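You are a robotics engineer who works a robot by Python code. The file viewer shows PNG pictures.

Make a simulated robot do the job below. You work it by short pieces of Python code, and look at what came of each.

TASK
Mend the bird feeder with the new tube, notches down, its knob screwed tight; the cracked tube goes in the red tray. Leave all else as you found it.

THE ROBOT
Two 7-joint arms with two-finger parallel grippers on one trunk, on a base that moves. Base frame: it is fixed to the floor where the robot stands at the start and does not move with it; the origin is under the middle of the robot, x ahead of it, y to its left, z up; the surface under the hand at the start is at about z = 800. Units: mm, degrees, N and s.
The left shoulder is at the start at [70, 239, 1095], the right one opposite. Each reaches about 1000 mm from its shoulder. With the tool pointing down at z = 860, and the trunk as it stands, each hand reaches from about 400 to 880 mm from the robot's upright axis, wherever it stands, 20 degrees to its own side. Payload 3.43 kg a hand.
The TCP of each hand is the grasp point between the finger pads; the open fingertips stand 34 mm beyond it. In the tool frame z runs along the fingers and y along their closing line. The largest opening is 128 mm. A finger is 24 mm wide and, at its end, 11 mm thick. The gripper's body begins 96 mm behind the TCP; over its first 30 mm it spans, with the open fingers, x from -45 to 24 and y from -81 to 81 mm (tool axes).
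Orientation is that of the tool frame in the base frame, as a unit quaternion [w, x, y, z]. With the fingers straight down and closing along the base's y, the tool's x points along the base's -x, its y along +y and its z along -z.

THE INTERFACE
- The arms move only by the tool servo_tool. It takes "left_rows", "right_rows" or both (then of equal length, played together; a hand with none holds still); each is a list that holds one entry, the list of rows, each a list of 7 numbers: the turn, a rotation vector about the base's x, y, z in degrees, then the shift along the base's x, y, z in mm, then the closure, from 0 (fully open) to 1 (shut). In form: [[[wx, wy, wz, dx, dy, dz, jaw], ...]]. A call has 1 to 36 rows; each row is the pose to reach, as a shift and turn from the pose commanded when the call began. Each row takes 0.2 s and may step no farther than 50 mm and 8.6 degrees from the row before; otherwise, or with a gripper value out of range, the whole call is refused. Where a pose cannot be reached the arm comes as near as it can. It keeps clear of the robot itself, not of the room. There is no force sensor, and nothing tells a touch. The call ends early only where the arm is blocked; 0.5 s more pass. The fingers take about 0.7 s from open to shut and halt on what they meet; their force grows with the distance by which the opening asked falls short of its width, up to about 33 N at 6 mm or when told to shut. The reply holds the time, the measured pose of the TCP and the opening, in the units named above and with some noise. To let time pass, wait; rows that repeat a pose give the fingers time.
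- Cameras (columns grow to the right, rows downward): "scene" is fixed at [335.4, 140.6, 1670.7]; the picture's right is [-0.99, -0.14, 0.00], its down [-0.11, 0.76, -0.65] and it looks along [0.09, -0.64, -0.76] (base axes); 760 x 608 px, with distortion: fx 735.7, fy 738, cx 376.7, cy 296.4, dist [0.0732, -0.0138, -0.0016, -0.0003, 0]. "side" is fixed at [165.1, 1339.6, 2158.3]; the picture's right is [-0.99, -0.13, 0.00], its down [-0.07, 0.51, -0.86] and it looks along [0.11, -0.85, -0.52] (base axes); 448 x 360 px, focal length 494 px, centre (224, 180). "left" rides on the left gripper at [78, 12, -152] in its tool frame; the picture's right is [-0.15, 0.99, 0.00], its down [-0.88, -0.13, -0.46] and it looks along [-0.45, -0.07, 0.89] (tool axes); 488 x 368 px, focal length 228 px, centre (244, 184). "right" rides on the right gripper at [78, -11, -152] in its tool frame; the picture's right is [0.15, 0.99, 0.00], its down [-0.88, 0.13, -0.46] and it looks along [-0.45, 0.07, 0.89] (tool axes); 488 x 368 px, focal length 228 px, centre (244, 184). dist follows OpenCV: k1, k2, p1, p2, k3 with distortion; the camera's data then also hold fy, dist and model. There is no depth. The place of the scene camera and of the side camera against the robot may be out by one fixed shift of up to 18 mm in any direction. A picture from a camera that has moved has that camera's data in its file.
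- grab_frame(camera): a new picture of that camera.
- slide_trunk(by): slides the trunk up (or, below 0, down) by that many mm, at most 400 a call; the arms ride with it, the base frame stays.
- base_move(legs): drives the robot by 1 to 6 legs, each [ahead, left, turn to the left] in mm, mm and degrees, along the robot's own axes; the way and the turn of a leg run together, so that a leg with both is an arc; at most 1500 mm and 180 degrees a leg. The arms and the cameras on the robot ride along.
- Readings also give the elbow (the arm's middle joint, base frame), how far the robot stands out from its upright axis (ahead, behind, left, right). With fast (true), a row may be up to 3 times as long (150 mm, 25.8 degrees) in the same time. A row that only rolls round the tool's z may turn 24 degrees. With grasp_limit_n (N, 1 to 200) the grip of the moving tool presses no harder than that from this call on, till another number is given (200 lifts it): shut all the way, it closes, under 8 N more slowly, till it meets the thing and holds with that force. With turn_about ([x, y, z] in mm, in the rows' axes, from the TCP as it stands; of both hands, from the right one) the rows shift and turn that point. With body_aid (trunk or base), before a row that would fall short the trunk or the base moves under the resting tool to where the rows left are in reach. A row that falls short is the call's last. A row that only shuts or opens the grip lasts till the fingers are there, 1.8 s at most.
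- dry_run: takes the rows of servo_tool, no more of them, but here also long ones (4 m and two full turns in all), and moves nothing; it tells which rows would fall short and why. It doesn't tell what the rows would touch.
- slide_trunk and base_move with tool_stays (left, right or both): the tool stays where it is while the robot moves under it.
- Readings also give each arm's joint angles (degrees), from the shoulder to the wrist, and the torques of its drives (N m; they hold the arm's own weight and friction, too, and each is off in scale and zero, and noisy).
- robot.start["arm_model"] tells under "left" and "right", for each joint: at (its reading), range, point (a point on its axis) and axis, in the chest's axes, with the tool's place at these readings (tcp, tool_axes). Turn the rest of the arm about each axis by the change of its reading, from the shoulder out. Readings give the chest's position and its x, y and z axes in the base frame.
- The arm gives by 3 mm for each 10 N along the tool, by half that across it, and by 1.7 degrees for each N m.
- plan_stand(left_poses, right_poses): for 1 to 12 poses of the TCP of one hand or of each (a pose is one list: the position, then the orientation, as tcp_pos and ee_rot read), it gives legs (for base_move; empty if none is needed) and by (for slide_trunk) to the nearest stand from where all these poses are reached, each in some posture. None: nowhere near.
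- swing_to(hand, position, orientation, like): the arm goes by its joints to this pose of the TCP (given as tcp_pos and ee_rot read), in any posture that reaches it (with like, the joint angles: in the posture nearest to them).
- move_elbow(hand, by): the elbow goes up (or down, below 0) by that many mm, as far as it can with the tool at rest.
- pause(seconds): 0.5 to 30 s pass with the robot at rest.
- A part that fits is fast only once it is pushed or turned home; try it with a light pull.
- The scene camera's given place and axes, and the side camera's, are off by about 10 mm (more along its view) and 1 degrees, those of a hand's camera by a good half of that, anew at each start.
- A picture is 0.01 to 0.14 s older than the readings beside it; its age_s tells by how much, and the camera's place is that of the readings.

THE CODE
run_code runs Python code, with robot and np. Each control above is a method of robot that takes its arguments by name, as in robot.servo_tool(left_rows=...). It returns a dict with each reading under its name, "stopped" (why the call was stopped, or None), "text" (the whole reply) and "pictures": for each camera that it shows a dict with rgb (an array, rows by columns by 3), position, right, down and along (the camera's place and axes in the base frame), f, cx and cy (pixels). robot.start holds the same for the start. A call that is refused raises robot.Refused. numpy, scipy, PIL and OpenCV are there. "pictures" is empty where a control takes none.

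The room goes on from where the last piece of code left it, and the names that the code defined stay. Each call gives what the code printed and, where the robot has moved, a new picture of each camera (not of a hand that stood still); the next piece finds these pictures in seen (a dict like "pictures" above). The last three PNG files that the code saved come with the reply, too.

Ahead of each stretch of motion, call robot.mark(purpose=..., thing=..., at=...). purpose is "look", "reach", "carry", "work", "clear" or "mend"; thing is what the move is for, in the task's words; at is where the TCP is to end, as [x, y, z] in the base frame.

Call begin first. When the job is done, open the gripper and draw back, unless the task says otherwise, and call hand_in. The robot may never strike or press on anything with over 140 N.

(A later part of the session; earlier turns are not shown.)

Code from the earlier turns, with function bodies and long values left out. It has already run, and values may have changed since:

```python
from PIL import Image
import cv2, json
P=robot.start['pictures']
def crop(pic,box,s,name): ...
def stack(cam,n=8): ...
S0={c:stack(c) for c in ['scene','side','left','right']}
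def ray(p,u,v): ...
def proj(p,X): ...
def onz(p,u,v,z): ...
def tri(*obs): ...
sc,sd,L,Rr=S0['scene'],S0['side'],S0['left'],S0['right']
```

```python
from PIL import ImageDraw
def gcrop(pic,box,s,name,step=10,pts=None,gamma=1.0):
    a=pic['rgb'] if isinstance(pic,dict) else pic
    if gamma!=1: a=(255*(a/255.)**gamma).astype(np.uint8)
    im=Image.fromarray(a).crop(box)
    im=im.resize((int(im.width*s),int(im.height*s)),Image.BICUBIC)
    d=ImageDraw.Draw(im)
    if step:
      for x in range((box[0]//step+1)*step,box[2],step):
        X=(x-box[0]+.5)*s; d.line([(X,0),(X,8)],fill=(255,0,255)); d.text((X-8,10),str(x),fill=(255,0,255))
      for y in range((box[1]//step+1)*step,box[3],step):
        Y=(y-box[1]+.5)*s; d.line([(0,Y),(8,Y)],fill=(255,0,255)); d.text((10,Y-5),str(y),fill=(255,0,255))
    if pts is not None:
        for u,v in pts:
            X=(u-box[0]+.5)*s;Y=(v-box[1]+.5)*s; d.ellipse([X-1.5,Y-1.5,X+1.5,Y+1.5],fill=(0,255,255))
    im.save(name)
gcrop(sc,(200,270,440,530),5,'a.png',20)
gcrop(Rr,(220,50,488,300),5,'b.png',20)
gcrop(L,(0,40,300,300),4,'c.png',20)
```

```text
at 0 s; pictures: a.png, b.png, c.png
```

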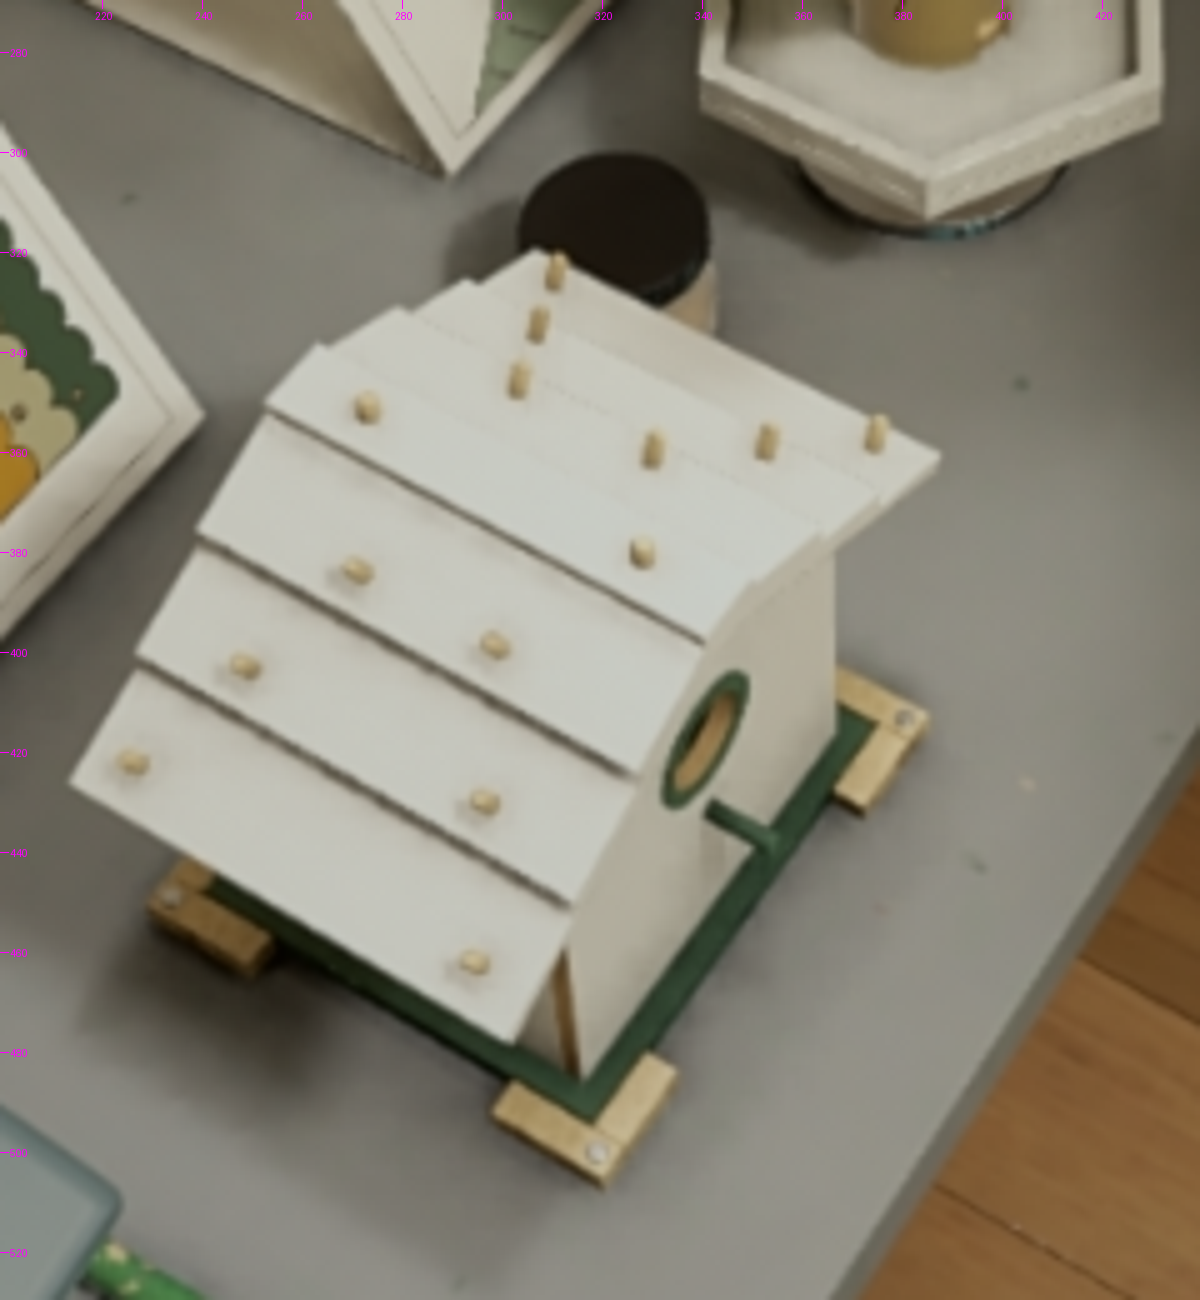

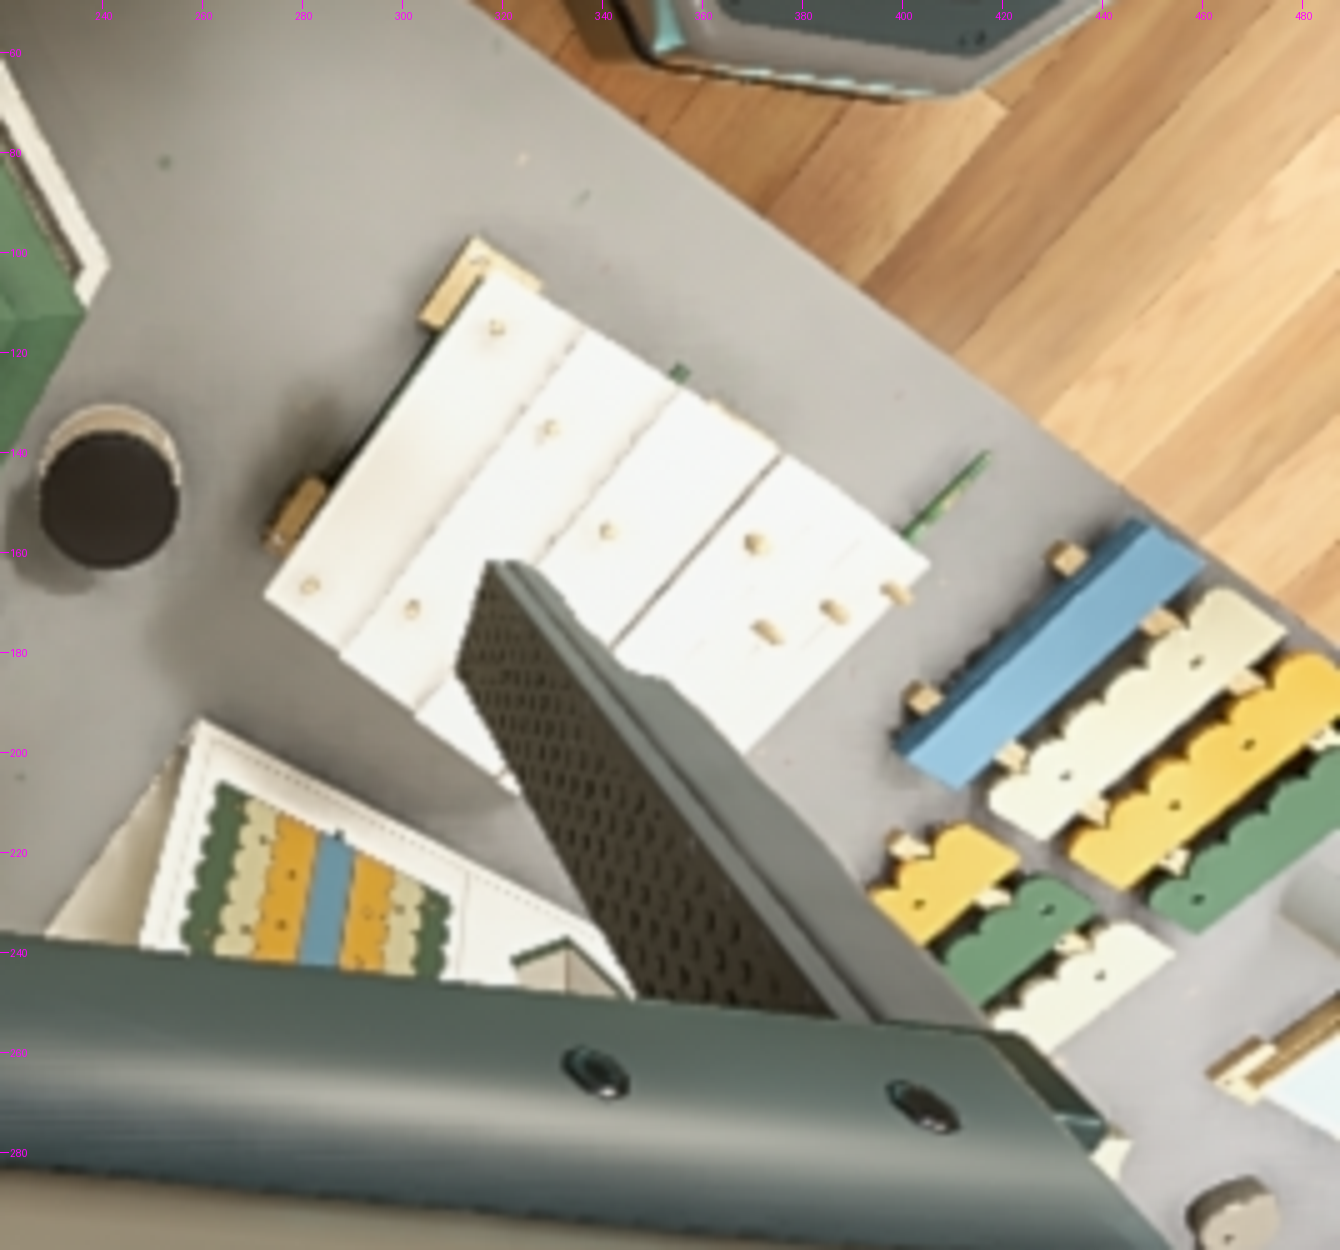

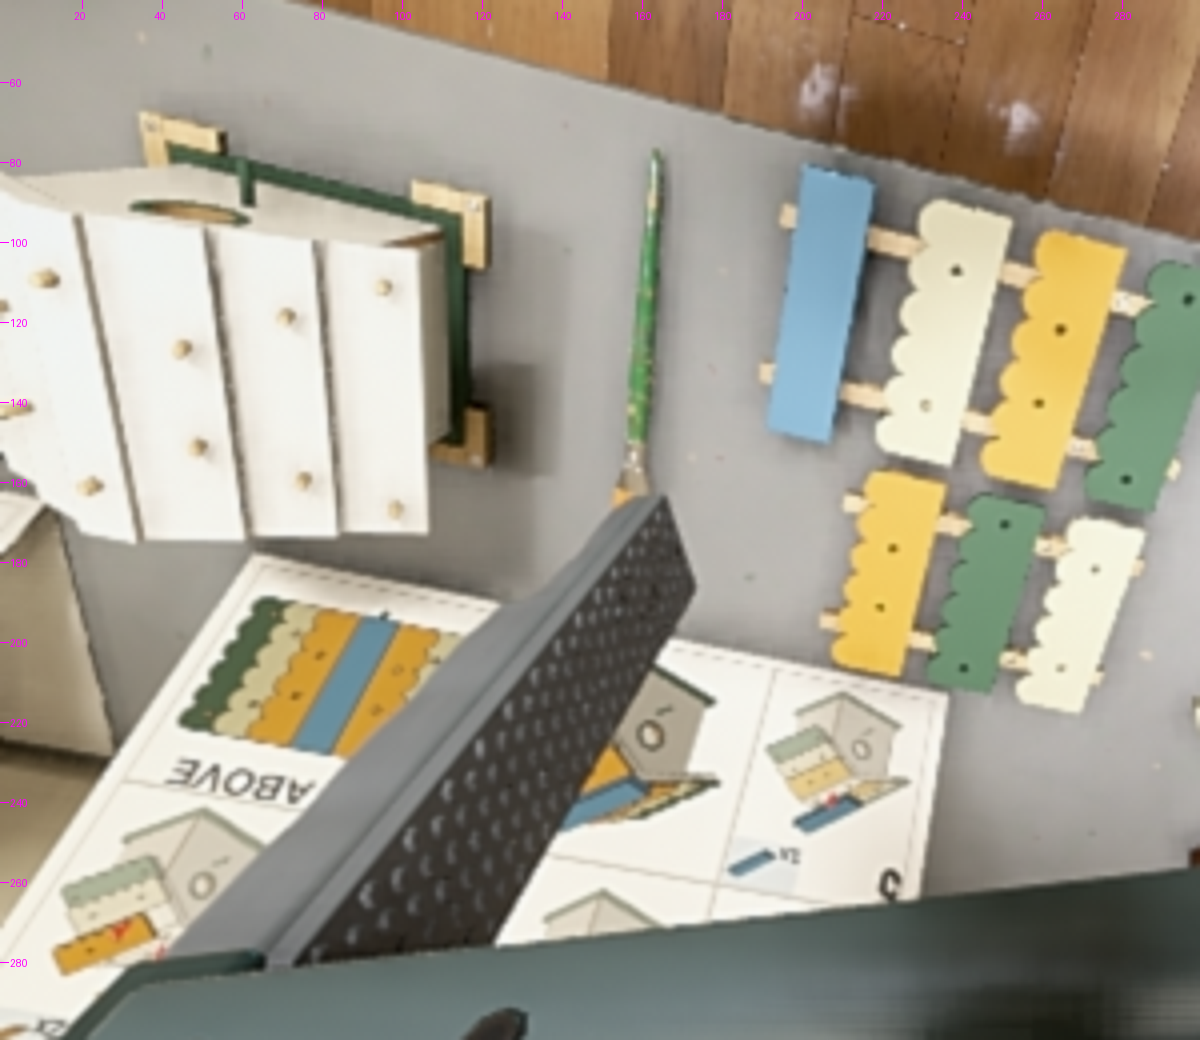

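```python
from scipy.optimize import least_squares
from scipy.spatial.transform import Rotation as Ro
def cs(X,Y): return ('sc',200+X/5,270+Y/5)
def cr(X,Y): return ('R0',220+X/5,50+Y/5)
def cl(X,Y): return ('L0',X/4,40+Y/4)
def cd(X,Y): return ('sd',100+X/14,270+Y/14)
def cd2(X,Y): return ('sd',190+X/10,150+Y/10)
def cs2(X,Y): return ('sc',320+X/7,160+Y/7)
def cr2(X,Y): return ('R0',110+X/6,40+Y/6)
OBS={
't_g1':[cs(1021,383),cr(165,162),cd2(375,672)],
't_pk':[cs(1027,784),cr(522,158),cl(141,37)],
't_g2':[cs(977,862),cr(583,198),cl(207,51)],
't_d3':[cs(128,198),cr(19,776)],
't_4':[cs(460,1283),cr(898,394),cl(566,125)],
'br1':[cs(930,715),cr(477,235),cl(139,112)],
'br2':[cs(597,1153),cl(475,204)],
'card1':[cs(206,415),cr(200,717),cl(254,553)],
'rf2':[cs(535,249),cr(264,595)],
'rf3':[cs(513,1043),cr(931,565),cl(420,250)],
'rf4':[cs(69,781),cl(428,533)],
'pg1':[cs(642,552),cr(755,544),cl(45,278)],
'pg2':[cs(367,407),cl(90,486)],
'brush':[('sc',310.5,580.5),cr(988,453),cl(657,150)],
'h1':[cr(1196,662),cl(956,270)],
'h2':[cr(1066,776),cl(925,405),cd(860,119)],
'h3':[cr(1249,744),cl(1061,329),cd(890,322)],
'h4':[cr(1175,805),cl(1039,403),cd(770,271)],
'h5':[cr(1197,899),cl(1126,479)],
'h6':[cr(1048,909),cl(1005,524),cd(562,174)],
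'h7':[cr(1100,975),cl(1095,568),cd(385,283)],
'h8':[cr(919,904),cl(893,548)],
'h9':[cl(963,668),cd(284,46)],
'h10':[cl(1061,668),cd(187,188)],
'h11':[cl(1188,299),cd(852,496)],
't_5':[('L0',260+480/7,100+150/7),cd(688,720)],
'v1':[cs2(468,703),cr2(764,434),cd2(322,358)],
'v2':[cs2(793,573),cr2(582,111),cd2(450,315)],
'v3':[cs2(788,318),cr2(211,103),cd2(452,238)],
'tv1':[cs2(460,1020),cr2(793,376),cd2(315,540)],
'tv2':[cs2(788,878),cr2(645,101),cd2(462,495)],
'card2':[cs(449,177),cr2(655,777)],
'ktip':[cs2(480,135),cr2(335,500),cd2(314,135)],
'jar':[cs(615,222),cr(109,500)],
}
PICS={'sc':sc,'sd':sd,'L0':L,'R0':Rr}
GRP={'sc':'scene','sd':'side','L0':'left','R0':'right'}
def corr(p,e):
    # e: 3 shift (camera axes), 3 rotation (camera axes, deg)
    B=np.array([p['right'],p['down'],p['along']],float).T
    U,_,Vt=np.linalg.svd(B);B=U@Vt
    q=dict(p); q['position']=np.array(p['position'])+B@e[:3]
    B2=B@Ro.from_rotvec(np.radians(e[3:])).as_matrix()
    q['right'],q['down'],q['along']=B2.T; return q
G=['scene','side','left','right']
SIG={'scene':[13,13,17,1,1,1],'side':[13,13,17,1,1,1],'left':[3.5,3.5,5,.5,.5,.5],'right':[3.5,3.5,5,.5,.5,.5]}
def BA(extra=None,verbose=True):
    names=list(OBS)
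    X0=[tri(*[(PICS[c],u,v) for c,u,v in OBS[n]])[0] for n in names]
    x0=np.concatenate([np.zeros(24),[780],np.ravel(X0)])
    def f(x):
        E={g:x[6*i:6*i+6] for i,g in enumerate(G)}; C={c:corr(PICS[c],E[GRP[c]]) for c in PICS}
        r=[E[g]/np.array(SIG[g]) for g in G]; X=x[25:].reshape(-1,3)
        for n,Xi in zip(names,X):
            for c,u,v in OBS[n]: r.append((proj(C[c],Xi)[0]-[u,v])/0.5)
            if n.startswith('t_'): r.append([(Xi[2]-x[24])/0.5])
        if extra: r+=extra(E,C,dict(zip(names,X)),x[24])
        return np.concatenate(r)
    s=least_squares(f,x0,loss='soft_l1',f_scale=2)
    x=s.x;E={g:x[6*i:6*i+6] for i,g in enumerate(G)};C={c:corr(PICS[c],E[GRP[c]]) for c in PICS};X=dict(zip(names,x[25:].reshape(-1,3)))
    cov=np.linalg.inv(s.jac.T@s.jac)
    if verbose:
        for g in G: print(g,E[g].round(2))
        print('table',x[24].round(1),'+-',np.sqrt(cov[24,24]).round(1),'cost',s.cost)
        for n in names: print(n,X[n].round(1),[(c,np.round(proj(C[c],X[n])[0]-[u,v],1).tolist()) for c,u,v in OBS[n]])
    return E,C,X,x[24]
E,C,X,zt=BA()
```

```text
scene [ 20.88 -14.47   9.76   0.69  -0.46  -0.75]
side [ 9.35  6.59 -0.72 -0.17 -0.01 -0.62]
left [ 0.92 -0.98  9.65 -0.22 -0.3   0.35]
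right [-0.    2.57 -6.84  0.04 -0.62  0.22]
table 792.4 +- 6.0 cost 259.4429405506189
t_g1 [ 380.7 -540.6  792.4] [('sc', [-0.1, -0.1]), ('R0', [0.0, -0.1]), ('sd', [-0.1, 0.5])]
t_pk [ 360.6 -405.9  792.2] [('sc', [-0.1, -0.4]), ('R0', [0.4, 0.0]), ('L0', [0.1, -0.1])]
t_g2 [ 370.7 -379.2  792.3] [('sc', [-0.2, 0.0]), ('R0', [0.1, -0.2]), ('L0', [-0.1, 0.1])]
t_d3 [ 664.  -567.4  792.2] [('sc', [0.1, -0.3]), ('R0', [0.4, 0.2])]
t_4 [ 428.7 -227.1  792.7] [('sc', [38.2, 19.1]), ('R0', [-1.0, 1.5]), ('L0', [-0.8, 1.9])]
br1 [ 389.5 -418.2  799.6] [('sc', [-0.1, -0.1]), ('R0', [-0.1, 0.1]), ('L0', [0.1, -0.4])]
br2 [ 452.6 -277.7  801.3] [('sc', [0.0, 0.0]), ('L0', [-0.0, 0.0])]
card1 [ 615.5 -486.9  796.5] [('sc', [-0.0, 0.1]), ('R0', [0.0, -0.1]), ('L0', [-0.1, 0.2])]
rf2 [ 509.9 -487.5  894.3] [('sc', [-0.0, -0.0]), ('R0', [0.0, -0.1])]
rf3 [ 464.2 -259.1  892.7] [('sc', [-0.9, -0.2]), ('R0', [0.1, -1.2]), ('L0', [-0.0, -0.2])]
rf4 [ 583.6 -307.7  895.4] [('sc', [0.0, 0.0]), ('L0', [0.0, 0.0])]
pg1 [ 450.7 -358.4  950.4] [('sc', [0.1, -0.2]), ('R0', [0.1, 0.0]), ('L0', [0.2, -0.1])]
pg2 [ 524.6 -387.4  952.4] [('sc', [0.0, 0.0]), ('L0', [0.0, 0.1])]
brush [ 442.7 -181.8  797.4] [('sc', [-0.1, -0.4]), ('R0', [-0.0, -0.1]), ('L0', [0.6, -0.3])]
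h1 [518.8 -49.3 804.9] [('R0', [0.1, -0.2]), ('L0', [-0.0, 0.2])]
h2 [584.  -76.9 806. ] [('R0', [-0.0, 0.1]), ('L0', [-0.0, -0.2]), ('sd', [-0.2, -0.0])]
h3 [ 5.558e+02 -5.000e-01  8.048e+02] [('R0', [0.0, 0.1]), ('L0', [-0.1, 0.0]), ('sd', [0.1, 0.2])]
h4 [592.7 -16.  805. ] [('R0', [-0.1, 0.2]), ('L0', [0.1, -0.1]), ('sd', [0.2, -0.1])]
h5 [643.6  26.5 804.6] [('R0', [-0.0, 0.1]), ('L0', [0.0, -0.1])]
h6 [660.3 -44.2 804.9] [('R0', [-0.0, 0.1]), ('L0', [-0.0, -0.1]), ('sd', [0.0, 0.1])]
h7 [696.5   4.1 805. ] [('R0', [0.0, -0.0]), ('L0', [-0.0, 0.0]), ('sd', [-0.0, 0.0])]
h8 [ 665.7 -110.5  805.3] [('R0', [0.0, -0.1]), ('L0', [-0.0, 0.1])]
h9 [753.1 -83.4 805.6] [('L0', [0.0, -0.0]), ('sd', [-0.0, -0.0])]
h10 [761.8 -23.2 806.3] [('L0', [0.0, -0.1]), ('sd', [-0.1, -0.1])]
h11 [550.2  64.9 807. ] [('L0', [0.0, 0.0]), ('sd', [0.1, 0.0])]
t_5 [577.3 133.3 792.4] [('L0', [-0.0, 0.0]), ('sd', [0.0, 0.0])]
v1 [ 412.1 -561.3  951.4] [('sc', [-0.1, -0.2]), ('R0', [0.1, -0.2]), ('sd', [-0.6, 0.4])]
v2 [ 354.5 -605.6  952.3] [('sc', [-0.5, -0.2]), ('R0', [0.1, -0.3]), ('sd', [0.2, 0.5])]
v3 [ 363.6 -680.5  951. ] [('sc', [-0.3, -0.1]), ('R0', [0.0, -0.2]), ('sd', [-0.1, 0.2])]
tv1 [ 411.5 -556.6  861.3] [('sc', [0.2, 0.3]), ('R0', [-0.1, 0.2]), ('sd', [-0.0, -0.9])]
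tv2 [ 349.3 -603.4  864.4] [('sc', [-0.0, 0.3]), ('R0', [-0.1, -0.1]), ('sd', [-0.3, -1.3])]
card2 [ 567.2 -587.9  796.5] [('sc', [-0.2, -0.1]), ('R0', [0.1, -0.4])]
ktip [ 420.5 -631.8 1031.6] [('sc', [0.8, 0.4]), ('R0', [-0.2, 0.8]), ('sd', [0.7, -0.1])]
jar [ 502.5 -545.2  837.9] [('sc', [0.2, 0.1]), ('R0', [-0.1, 0.3])]
at 0 s; pictures: none, as the robot has not moved
```

```python
OBS['t_4']=OBS['t_4'][1:]; del OBS['rf3']
E,C,X,zt=BA(verbose=False); print(E,zt); print({k:X[k].round(1) for k in ['v1','v2','v3','ktip','tv1','tv2']})
def Rq(q): return Ro.from_quat([q[1],q[2],q[3],q[0]])
st=robot.start
def toolpts(st,h,pts): return np.array(st[h+'_tcp_pos'])+Rq(st[h+'_ee_rot']).apply(pts)
tips=np.array([[sx*12,sy*y,34] for sx in(-1,1) for sy in(-1,1) for y in (64,75)],float)
gcrop(Rr,(130,120,360,220),6,'a.png',10,pts=proj(Rr,toolpts(st,'right',tips))-.5)
gcrop(L,(130,120,360,220),6,'b.png',10,pts=proj(L,toolpts(st,'left',tips))-.5)
gcrop(sc,(310,60,410,260),6,'c.png',10,pts=proj(C['sc'],toolpts(st,'right',tips))-.5)
print(proj(Rr,toolpts(st,'right',tips)).round(1)); print(proj(L,toolpts(st,'left',tips)).round(1));print(proj(C['sc'],toolpts(st,'right',tips)).round(1))
```

```text
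{'scene': array([ 21.00122525, -15.79494231,  12.63946368,   0.52715239,
        -0.46206692,  -0.64236658]), 'side': array([10.5983071 ,  6.44675969,  0.93679159, -0.21591261, -0.03788837,
       -0.5072727 ]), 'left': array([ 1.40505518, -0.91942534,  8.4938623 , -0.20824603, -0.19201635,
        0.42054387]), 'right': array([-0.28692627,  2.47701569, -6.32961202,  0.08896441, -0.38886489,
        0.35433507])} 792.1866750142785
{'v1': array([ 411.8, -560.2,  950.4]), 'v2': array([ 354.2, -604.6,  950.7]), 'v3': array([ 363.2, -679.7,  948.9]), 'ktip': array([ 420.3, -631.2, 1029.7]), 'tv1': array([ 411.1, -555. ,  860.6]), 'tv2': array([ 349. , -601.9,  863.3])}
[[173.1 169.7]
 [160.5 168. ]
 [313.2 188.5]
 [324.7 190. ]
 [173.3 143.6]
 [160.  141.8]
 [321.  164.6]
 [333.1 166.3]]
[[177.3 188.4]
 [165.8 189.9]
 [317.2 170.2]
 [329.7 168.5]
 [169.7 164.6]
 [157.7 166.3]
 [317.2 144.2]
 [330.5 142.4]]
[[365.3 162. ]
 [366.8 156.5]
 [346.7 232.4]
 [344.9 239.1]
 [384.1 164. ]
 [385.4 158.5]
 [367.2 234.7]
 [365.6 241.4]]
at 0 s; pictures: a.png, b.png, c.png
```

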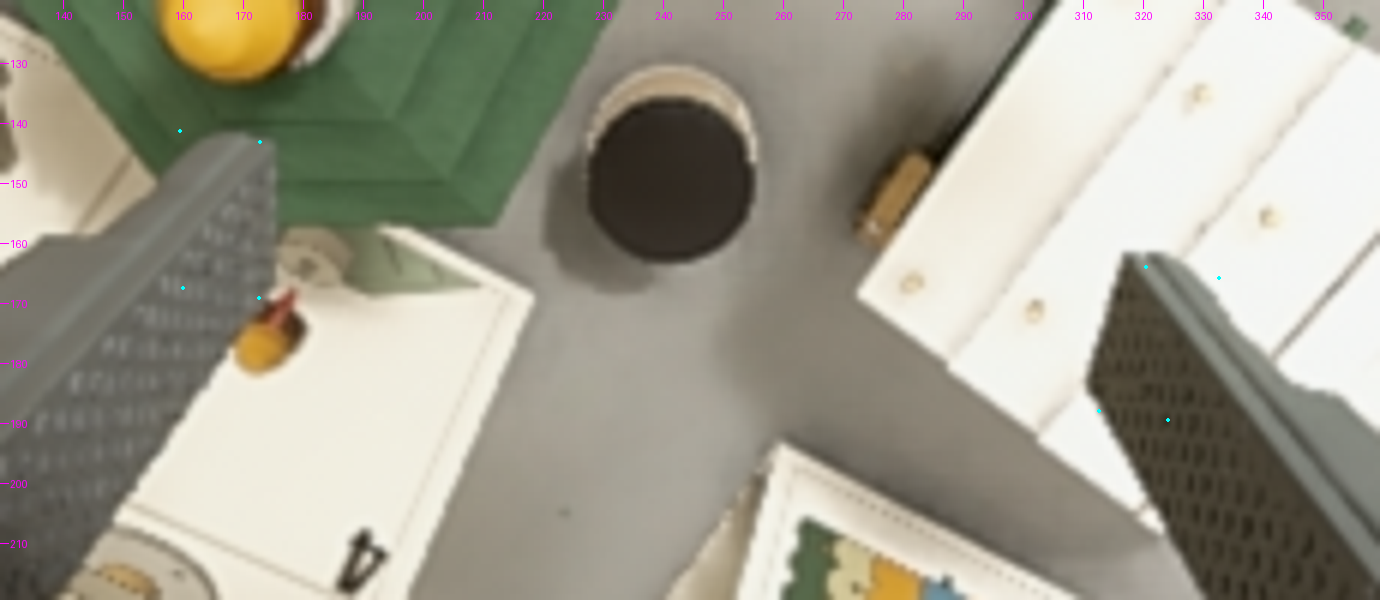

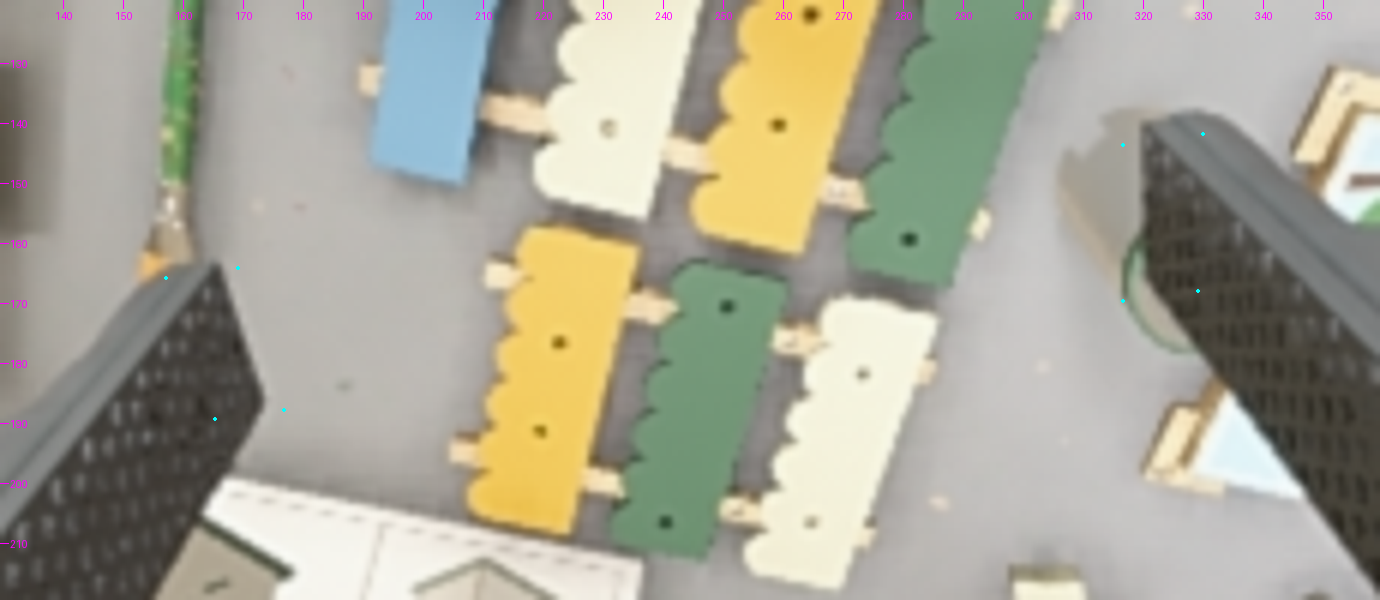

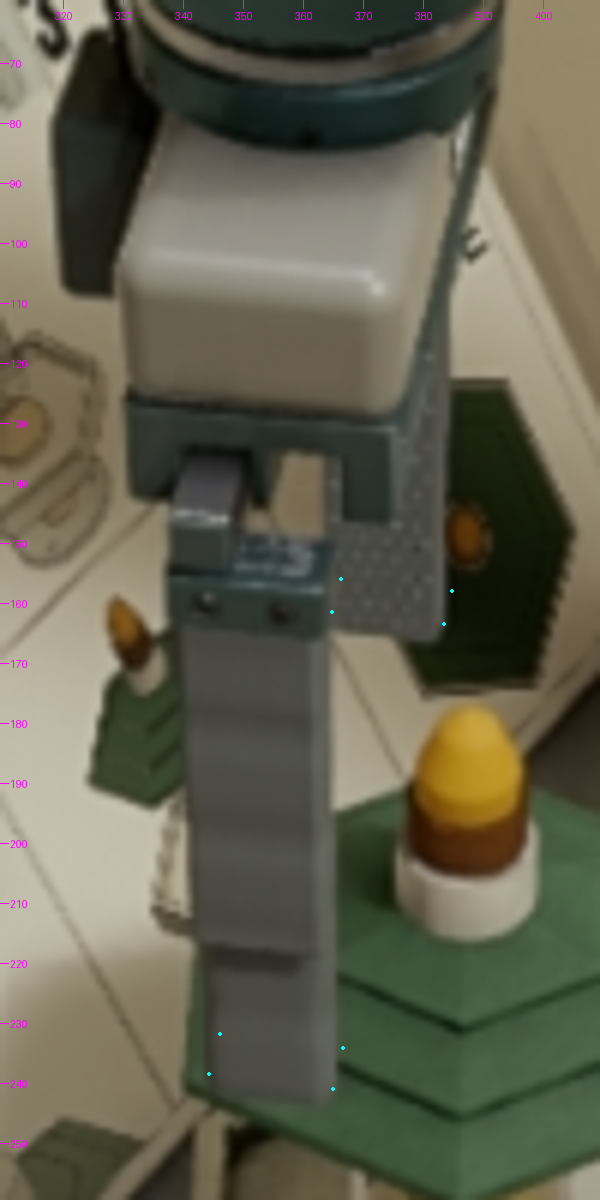

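```python
def extra(E,C,X,zt):
    r=[]
    for cam,h,obs in [('R0','right',[((11.5,-64,34),(176.0,143.2)),((11.5,64,34),(317.2,162.2)),((-11.5,64,34),(311.0,184.3))]),
                      ('L0','left',[((11.5,-64,34),(166.2,163.7)),((-11.5,-64,34),(174.2,186.7)),((11.5,64,34),(320.3,140.7)),((-11.5,64,34),(321,165.8))]),
                      ('sc','right',[((11.5,-64,34),(383.5,167.0)),((0,73,34),(355.3,243.3))])]:
        for p,uv in obs: r.append((proj(C[cam],toolpts(st,h,np.array([p],float)))[0]-uv)/0.8)
    r.append([(X['v1'][2]-X['v2'][2])/1,(X['v3'][2]-X['v2'][2])/1,(X['tv1'][2]-X['tv2'][2])/1.5])
    return r
E,C,X,zt=BA(extra)
print([np.round(a*.8,1) for a in extra(E,C,X,zt)])
```

```text
scene [ 19.71 -19.75  11.97   0.48  -0.36  -0.51]
side [ 7.83  4.96  9.34 -0.15  0.05 -0.42]
left [ 2.16  0.76  8.3  -0.24 -0.61  0.47]
right [ 2.05  3.05 -9.17 -0.02 -0.59  0.44]
table 798.0 +- 2.2 cost 28.015108653836336
t_g1 [ 380.1 -538.   798. ] [('sc', [-0.1, -0.0]), ('R0', [-0.1, -0.1]), ('sd', [-0.1, 0.6])]
t_pk [ 360.5 -404.4  797.9] [('sc', [0.1, -0.3]), ('R0', [0.1, -0.0]), ('L0', [0.3, -0.0])]
t_g2 [ 370.7 -377.9  798.1] [('sc', [-0.0, 0.2]), ('R0', [-0.2, -0.2]), ('L0', [-0.0, 0.1])]
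t_d3 [ 661.3 -565.7  797.9] [('sc', [0.1, -0.2]), ('R0', [0.2, 0.1])]
t_4 [ 425.9 -224.6  797.8] [('R0', [0.2, 0.1]), ('L0', [-0.2, 0.0])]
br1 [ 389.2 -416.3  806.1] [('sc', [-0.0, -0.1]), ('R0', [-0.1, 0.2]), ('L0', [0.1, -0.3])]
br2 [ 452.7 -277.8  806.6] [('sc', [0.1, 0.2]), ('L0', [-0.3, 0.2])]
card1 [ 613.1 -485.2  803.3] [('sc', [-0.0, 0.1]), ('R0', [-0.0, -0.0]), ('L0', [-0.1, 0.1])]
rf2 [ 508.3 -485.8  900.2] [('sc', [0.0, 0.0]), ('R0', [-0.0, 0.0])]
rf4 [ 585.4 -312.8  892.8] [('sc', [0.0, 0.0]), ('L0', [0.0, 0.0])]
pg1 [ 450.3 -357.6  955.4] [('sc', [-0.0, 0.3]), ('R0', [-0.1, 0.2]), ('L0', [-0.2, -0.0])]
pg2 [ 524.4 -389.5  954.4] [('sc', [0.1, 0.0]), ('L0', [0.0, 0.1])]
brush [ 443.  -181.9  804.5] [('sc', [-0.0, -0.1]), ('R0', [-0.0, 0.1]), ('L0', [0.2, -0.2])]
h1 [518.9 -50.2 811.6] [('R0', [0.0, -0.1]), ('L0', [-0.0, 0.1])]
h2 [583.4 -77.8 812.7] [('R0', [-0.0, 0.1]), ('L0', [-0.0, -0.2]), ('sd', [-0.2, -0.0])]
h3 [555.6  -1.9 811.7] [('R0', [0.0, 0.1]), ('L0', [-0.0, 0.0]), ('sd', [0.1, 0.1])]
h4 [592.2 -17.4 811.8] [('R0', [-0.1, 0.2]), ('L0', [0.2, -0.1]), ('sd', [0.2, -0.1])]
h5 [642.5  24.3 812. ] [('R0', [-0.0, 0.0]), ('L0', [0.0, -0.0])]
h6 [659.1 -45.6 811.8] [('R0', [-0.0, 0.1]), ('L0', [-0.0, -0.0]), ('sd', [0.0, 0.0])]
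h7 [695.1   2.1 812. ] [('R0', [0.0, -0.1]), ('L0', [0.0, 0.1]), ('sd', [0.0, -0.1])]
h8 [ 664.4 -111.4  812. ] [('R0', [0.0, -0.1]), ('L0', [-0.0, 0.1])]
h9 [751.1 -84.9 812.2] [('L0', [-0.0, 0.0]), ('sd', [0.0, 0.0])]
h10 [760.  -25.3 812.6] [('L0', [0.0, -0.0]), ('sd', [-0.0, -0.0])]
h11 [550.4  62.8 813.1] [('L0', [0.0, 0.0]), ('sd', [0.0, 0.0])]
t_5 [577.7 130.4 798. ] [('L0', [-0.0, -0.0]), ('sd', [-0.0, 0.1])]
v1 [ 410.9 -558.8  956.6] [('sc', [-0.1, -0.2]), ('R0', [0.1, -0.2]), ('sd', [-0.6, 0.4])]
v2 [ 353.7 -602.8  956.7] [('sc', [-0.5, -0.0]), ('R0', [-0.0, -0.3]), ('sd', [0.2, 0.6])]
v3 [ 362.4 -676.4  956.4] [('sc', [-0.3, -0.3]), ('R0', [0.1, -0.3]), ('sd', [-0.1, 0.2])]
tv1 [ 410.4 -553.5  867.8] [('sc', [0.2, 0.1]), ('R0', [0.0, 0.3]), ('sd', [0.0, -1.0])]
tv2 [ 348.6 -600.5  868.7] [('sc', [-0.0, 0.7]), ('R0', [-0.3, -0.1]), ('sd', [-0.3, -1.1])]
card2 [ 564.8 -585.2  802.8] [('sc', [-0.2, -0.1]), ('R0', [0.1, -0.4])]
ktip [ 418.9 -628.8 1036. ] [('sc', [0.8, 0.4]), ('R0', [-0.2, 0.8]), ('sd', [0.6, -0.1])]
jar [ 500.8 -542.8  844. ] [('sc', [0.3, 0.1]), ('R0', [-0.1, 0.4])]
Traceback (most recent call last):
  File "code7", line 11, in <module>
    print([np.round(a*.8,1) for a in extra(E,C,X,zt)])
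                    ~^~~
TypeError: can't multiply sequence by non-int of type 'float'
at 0 s; pictures: none, as the robot has not moved
```

```python
def circ(c,r,z,n=48):
    a=np.linspace(0,2*np.pi,n,endpoint=False); return np.stack([c[0]+r*np.cos(a),c[1]+r*np.sin(a),np.full(n,z)],1)
def over(p,box,s,name,curves,step=10,gamma=1.0):
    gcrop(p,box,s,name,step,gamma=gamma); im=Image.open(name); d=ImageDraw.Draw(im)
    cols=[(0,255,255),(255,0,0),(0,0,255),(255,0,255),(0,255,0),(255,128,0)]
    for i,cv in enumerate(curves):
        for u,v in proj(p,cv):
            Xp=(u-box[0])*s;Yp=(v-box[1])*s; d.ellipse([Xp-1,Yp-1,Xp+1,Yp+1],fill=cols[i%6])
    im.save(name)
ax=np.array([419.6,-631.5])
def zat(p,u,v,r,ax):
    # height of the near point of a circle of radius r round the axis
    o,d=ray(p,u,v); a=d[:2]@d[:2]; b=2*d[:2]@(o[:2]-ax); c=(o[:2]-ax)@(o[:2]-ax)-r*r
    t=(-b-np.sqrt(max(b*b-4*a*c,0)))/(2*a); return (o+t*d).round(1)
c=C['sc']
for n,(Xp,Yp),r in [('yellow/brown',(476,266),13.5),('brown bottom',(476,322),14),('collar bottom',(474,397),17),('tube bottom',(466,866),25),('tier1',(469,496),38),('tier2',(468,600),56),('flange',(462,1095),45)]:
    print(n,zat(c,320+Xp/7,160+Yp/7,r,ax))
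cur=[circ(ax,14,1016),circ(ax,14,1002),circ(ax,17,1002),circ(ax,17,984),circ(ax,25,856),circ(ax,45,803)]
over(C['sc'],(330,165,450,325),7,'a.png',cur)
over(C['R0'],(140,85,210,150),14,'b.png',cur[:4])
print('tube top',tri((C['sd'],100+457/14,270+378/14),(C['L0'],260+475/7,100+478/7)))
print('tube bottom',onz(C['sd'],100+490/14,270+640/14,799),onz(C['L0'],260+400/7,100+335/7,799))
```

```text
yellow/brown [ 418.8 -618.  1013.6]
brown bottom [ 418.5 -617.5  999.8]
collar bottom [ 418.3 -614.6  983. ]
tube bottom [ 417.2 -606.6  855. ]
tier1 [ 416.1 -593.7  976.8]
tier2 [ 413.5 -575.8  966.6]
flange [ 414.6 -586.8  802.6]
tube top (array([641.3, 102.4, 883.3]), [2.7, 2.7])
tube bottom [635.07900321 111.56567067 799.        ] [632.03378496 105.94152894 799.        ]
at 0 s; pictures: a.png, b.png
```

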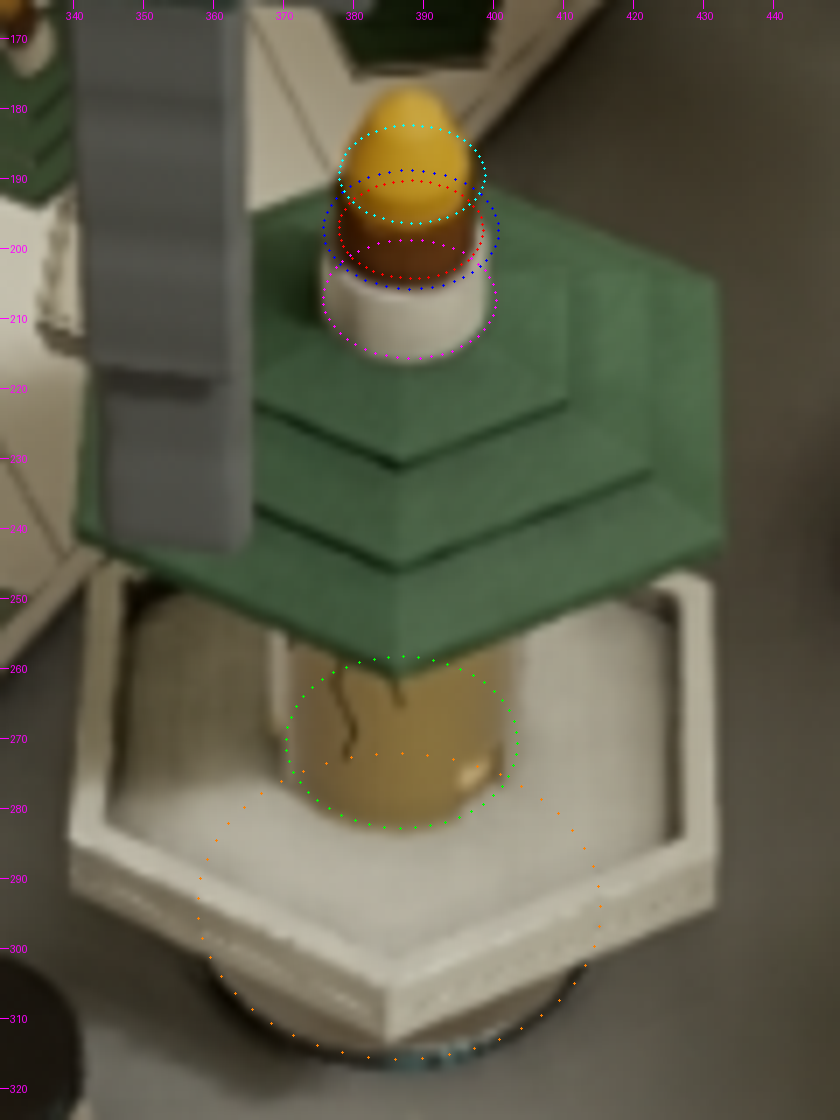

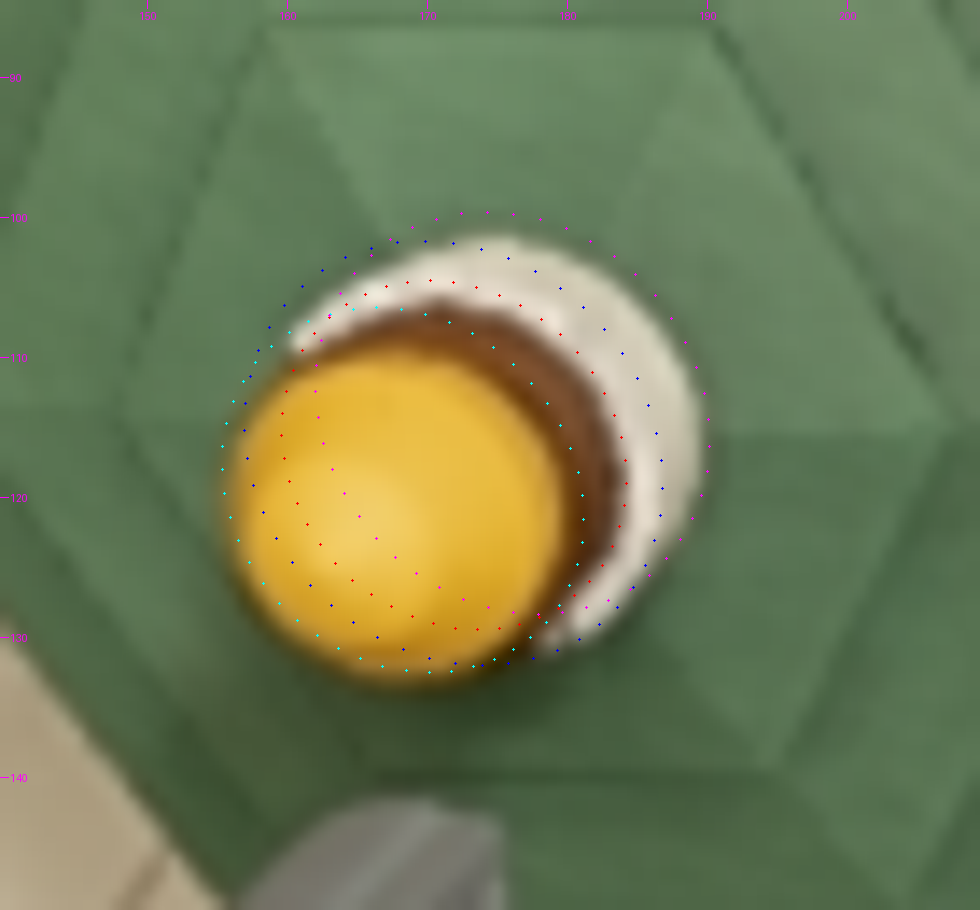

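```python
def ortho(p,z,x0,x1,y0,y1,s,name,marks=[]):
    # up = +x, left = +y
    xs=np.arange(x1,x0,-1/s); ys=np.arange(y1,y0,-1/s)
    XX,YY=np.meshgrid(xs,ys,indexing='ij'); uv=proj(p,np.stack([XX.ravel(),YY.ravel(),np.full(XX.size,z)],1))-.5
    im=cv2.remap(p['rgb'],uv[:,0].reshape(XX.shape).astype('f4'),uv[:,1].reshape(XX.shape).astype('f4'),cv2.INTER_CUBIC)
    im=Image.fromarray(im); d=ImageDraw.Draw(im)
    st_=50 if s<4 else 10
    for x in range(int(np.ceil(x0/st_))*st_,int(x1),st_):
        d.text((2,(x1-x)*s-5),str(x),fill=(255,0,255))
        for y in range(int(np.ceil(y0/st_))*st_,int(y1),st_):
            a,b=(y1-y)*s,(x1-x)*s; d.line([(a-2,b),(a+2,b)],fill=(255,0,255)); d.line([(a,b-2),(a,b+2)],fill=(255,0,255))
    for y in range(int(np.ceil(y0/st_))*st_,int(y1),st_): d.text(((y1-y)*s-10,2),str(y),fill=(255,0,255))
    for x,y,r in marks: d.ellipse([(y1-y-r)*s,(x1-x-r)*s,(y1-y+r)*s,(x1-x+r)*s],outline=(0,255,255))
    im.save(name)
ortho(C['sc'],799,80,760,-1000,-200,1.5,'a.png',[(420.5,-632,78),(315,-505,74)])
ortho(C['R0'],799,80,760,-1000,-200,1.5,'b.png',[(420.5,-632,78),(315,-505,74)])
src=np.float32([[181,132],[330,16],[424,154],[290,305]])
dst=np.float32([[0,0],[1100,0],[1100,800],[0,800]])
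Image.fromarray(cv2.warpPerspective(sc['rgb'],cv2.getPerspectiveTransform(src,dst),(1100,800),flags=cv2.INTER_CUBIC)).save('c.png')
```

```text
at 0 s; pictures: a.png, b.png, c.png
```

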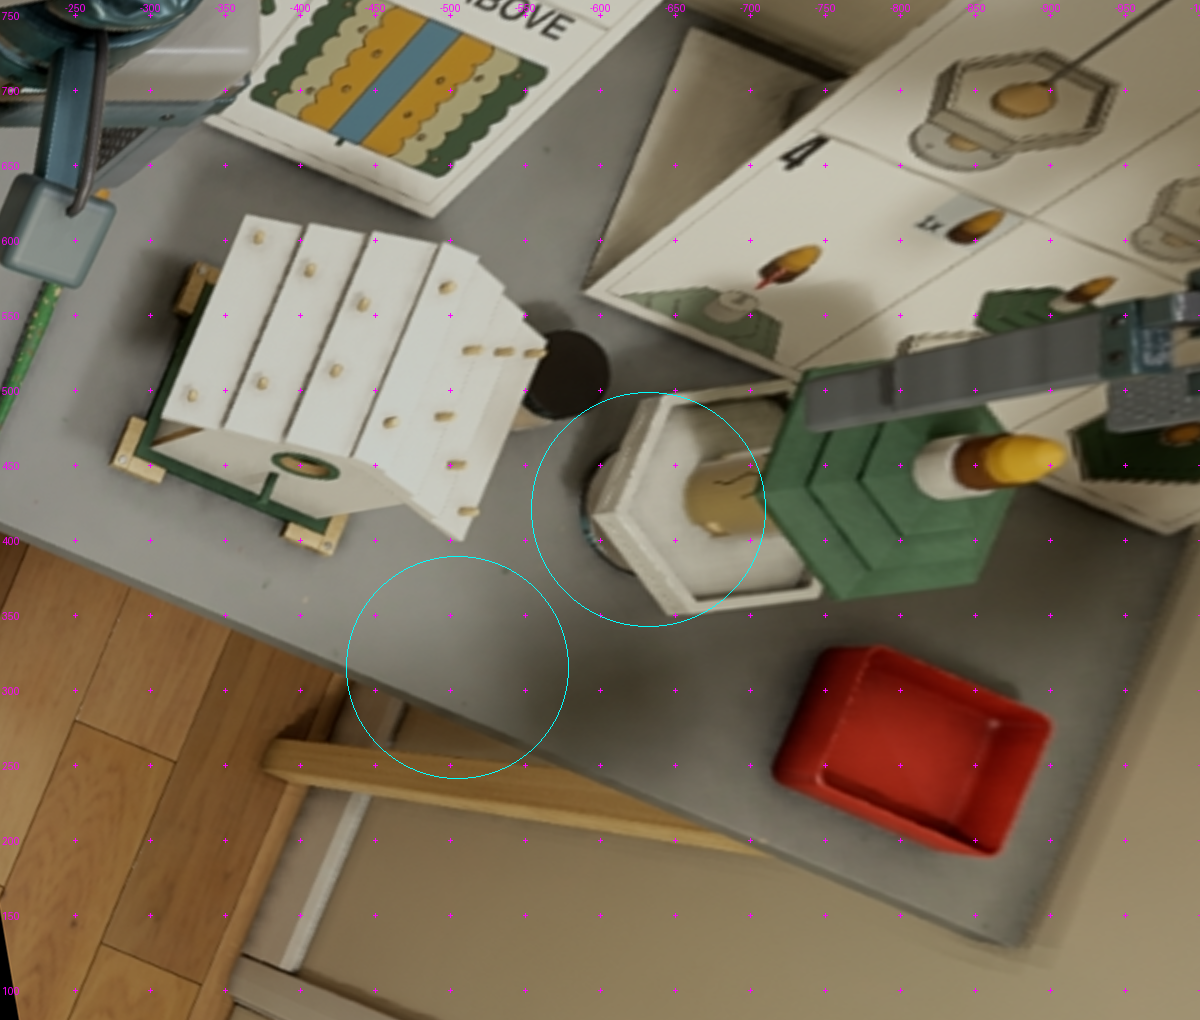

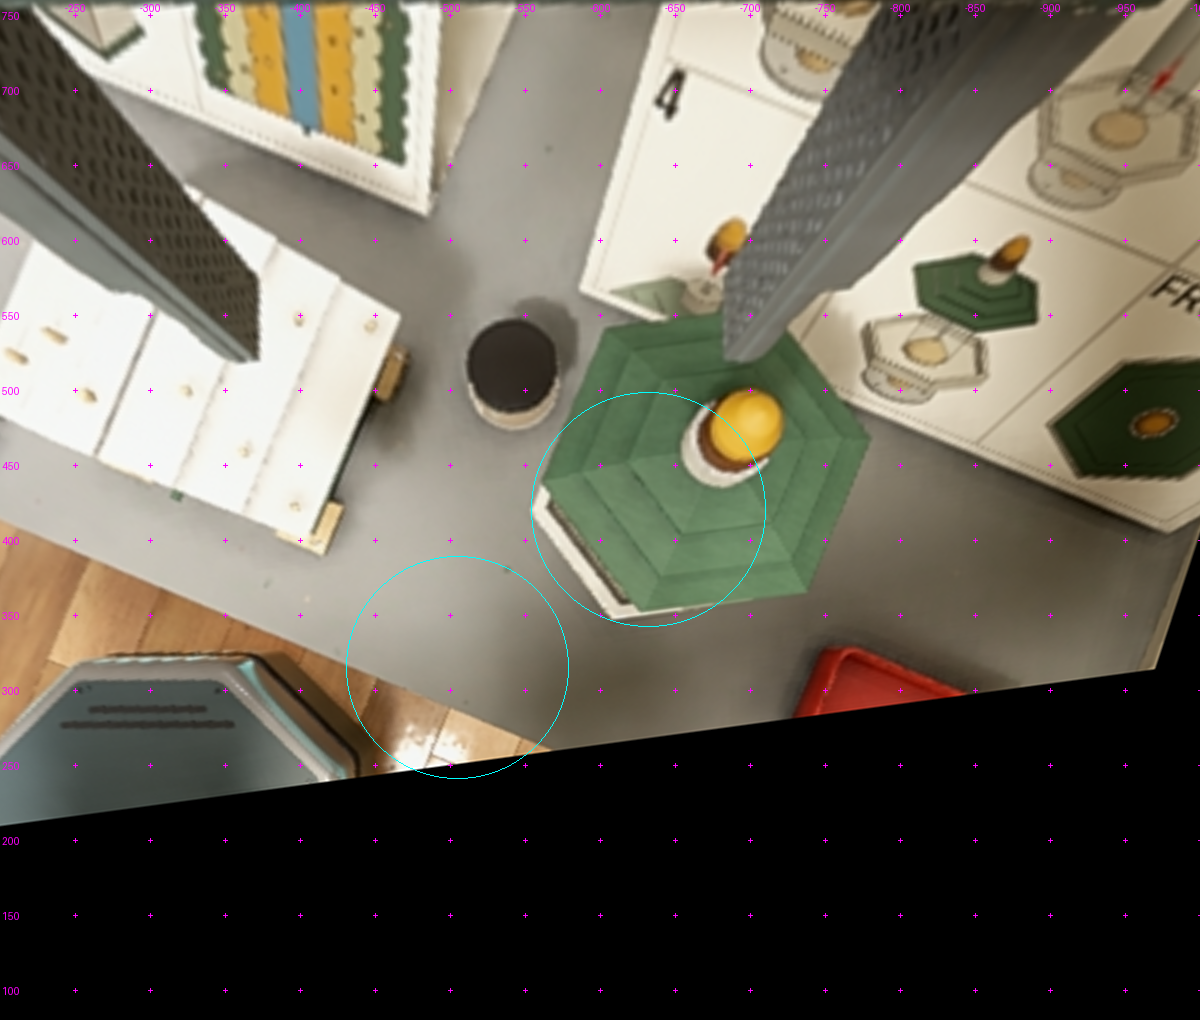

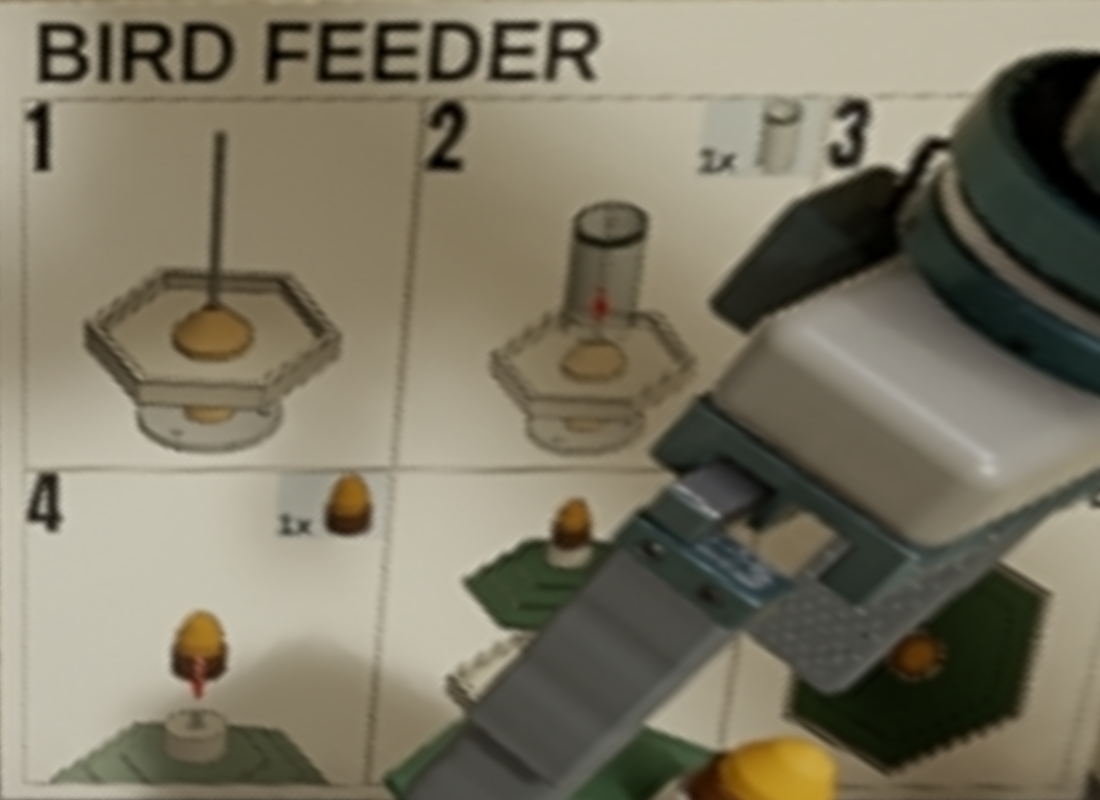

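```python
import time
R0=Ro.from_quat([0,1,0,0])
CMD={h:{'p':np.array(st[h+'_tcp_pos'],float),'yaw':0.0,'jaw':0.0} for h in('left','right')}
def J(gap): return float(np.clip(1-gap/128,0,1))
def plan(h,wps,v=42,w=8.2,rnd=25,ease=True):
    """wps: list of (pos,yaw,jaw); corners rounded, eased; returns absolute samples"""
    c=CMD[h]; K=[np.r_[c['p'],c['yaw'],c['jaw']]]+[np.r_[p,y,j] for p,y,j in wps]
    K=np.array(K,float); seg=[max(np.linalg.norm(b[:3]-a[:3])/v,abs(b[3]-a[3])/w,1e-3) for a,b in zip(K,K[1:])]
    T=np.r_[0,np.cumsum(seg)]; tt=np.linspace(0,T[-1],2000); D=np.stack([np.interp(tt,T,K[:,i]) for i in range(5)],1)
    if len(K)>2 and rnd>0:
        k=max(1,int(rnd/v/T[-1]*2000)); k=min(k,900)
        pad=np.vstack([2*D[0]-D[k:0:-1],D,2*D[-1]-D[-2:-k-2:-1]]); ker=np.ones(2*k+1)/(2*k+1)
        D=np.stack([np.convolve(pad[:,i],ker,'valid') for i in range(5)],1)
    n=int(np.ceil(T[-1]))+(2 if ease else 0)
    wts=np.ones(n)
    if ease and n>=4: wts[[0,-1]]=.3; wts[[1,-2]]=.7
    elif ease and n==3: wts[[0,-1]]=.6
    s=np.cumsum(wts)/wts.sum()*T[-1]
    out=np.stack([np.interp(s,tt,D[:,i]) for i in range(5)],1); out[-1]=K[-1]; out[:,4]=np.clip(out[:,4],0,1)
    return out
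def rows_of(h,S):
    c=CMD[h]; return [[0,0,float(s[3]-c['yaw']),*map(float,s[:3]-c['p']),float(s[4])] for s in S]
def yaw_of(q):
    Rz=Rq(q)*R0.inv(); m=Rz.as_matrix(); return np.degrees(np.arctan2(m[1,0],m[0,0])),np.degrees([m[0,2],m[1,2]])
def show(r,h='right'):
    y,t=yaw_of(r[h+'_ee_rot'])
    print('t',r['t'],'stopped',r['stopped'],'pos',r[h+'_tcp_pos'],'cmd',CMD[h]['p'].round(1),'yaw %.1f cmd %.1f'%(y,CMD[h]['yaw']),'tilt',t.round(2),'gap',r[h+'_finger_gap'])
    print('   q',r[h+'_joint angles'],'tau',r[h+'_joint torques'],'elbow',r[h+'_elbow'],'chest',r['chest position'])
def play(h,S,**kw):
    global last
    for i in range(0,len(S),36):
        part=S[i:i+36]
        r=robot.servo_tool(**{h+'_rows':[rows_of(h,part)]},**kw); last=r
        CMD[h]={'p':part[-1,:3].copy(),'yaw':float(part[-1,3]),'jaw':float(part[-1,4])}
        if r['stopped']: print('STOPPED',r['text']); break
    show(r,h); return r
def dry(h,wps):
    S=np.array([np.r_[p,y,j] for p,y,j in wps]); r=robot.dry_run(**{h+'_rows':[rows_of(h,S)]}); print(r['text']); return r
AX=np.array([420.5,-632.0])
r=dry('right',[([*AX,1108],-70,.5),([*AX,1108],-140,.5),([*AX,1036],-140,.5),([*AX,1036],-40,.5),([*AX,1036],60,.5),([*AX,1036],120,.5),([*AX,1036],170,.5),([*AX,1036],185,.5)])
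print(r.keys())
r=robot.grab_frame(camera='right'); print(r.keys(), r['text'])
```

```text
every row is in reach
dict_keys(['stopped', 'text', 'every row is in reach', 'pictures'])
dict_keys(['stopped', 'text', 'taken', 'pictures']) taken
at 0 s; pictures: scene, side
```

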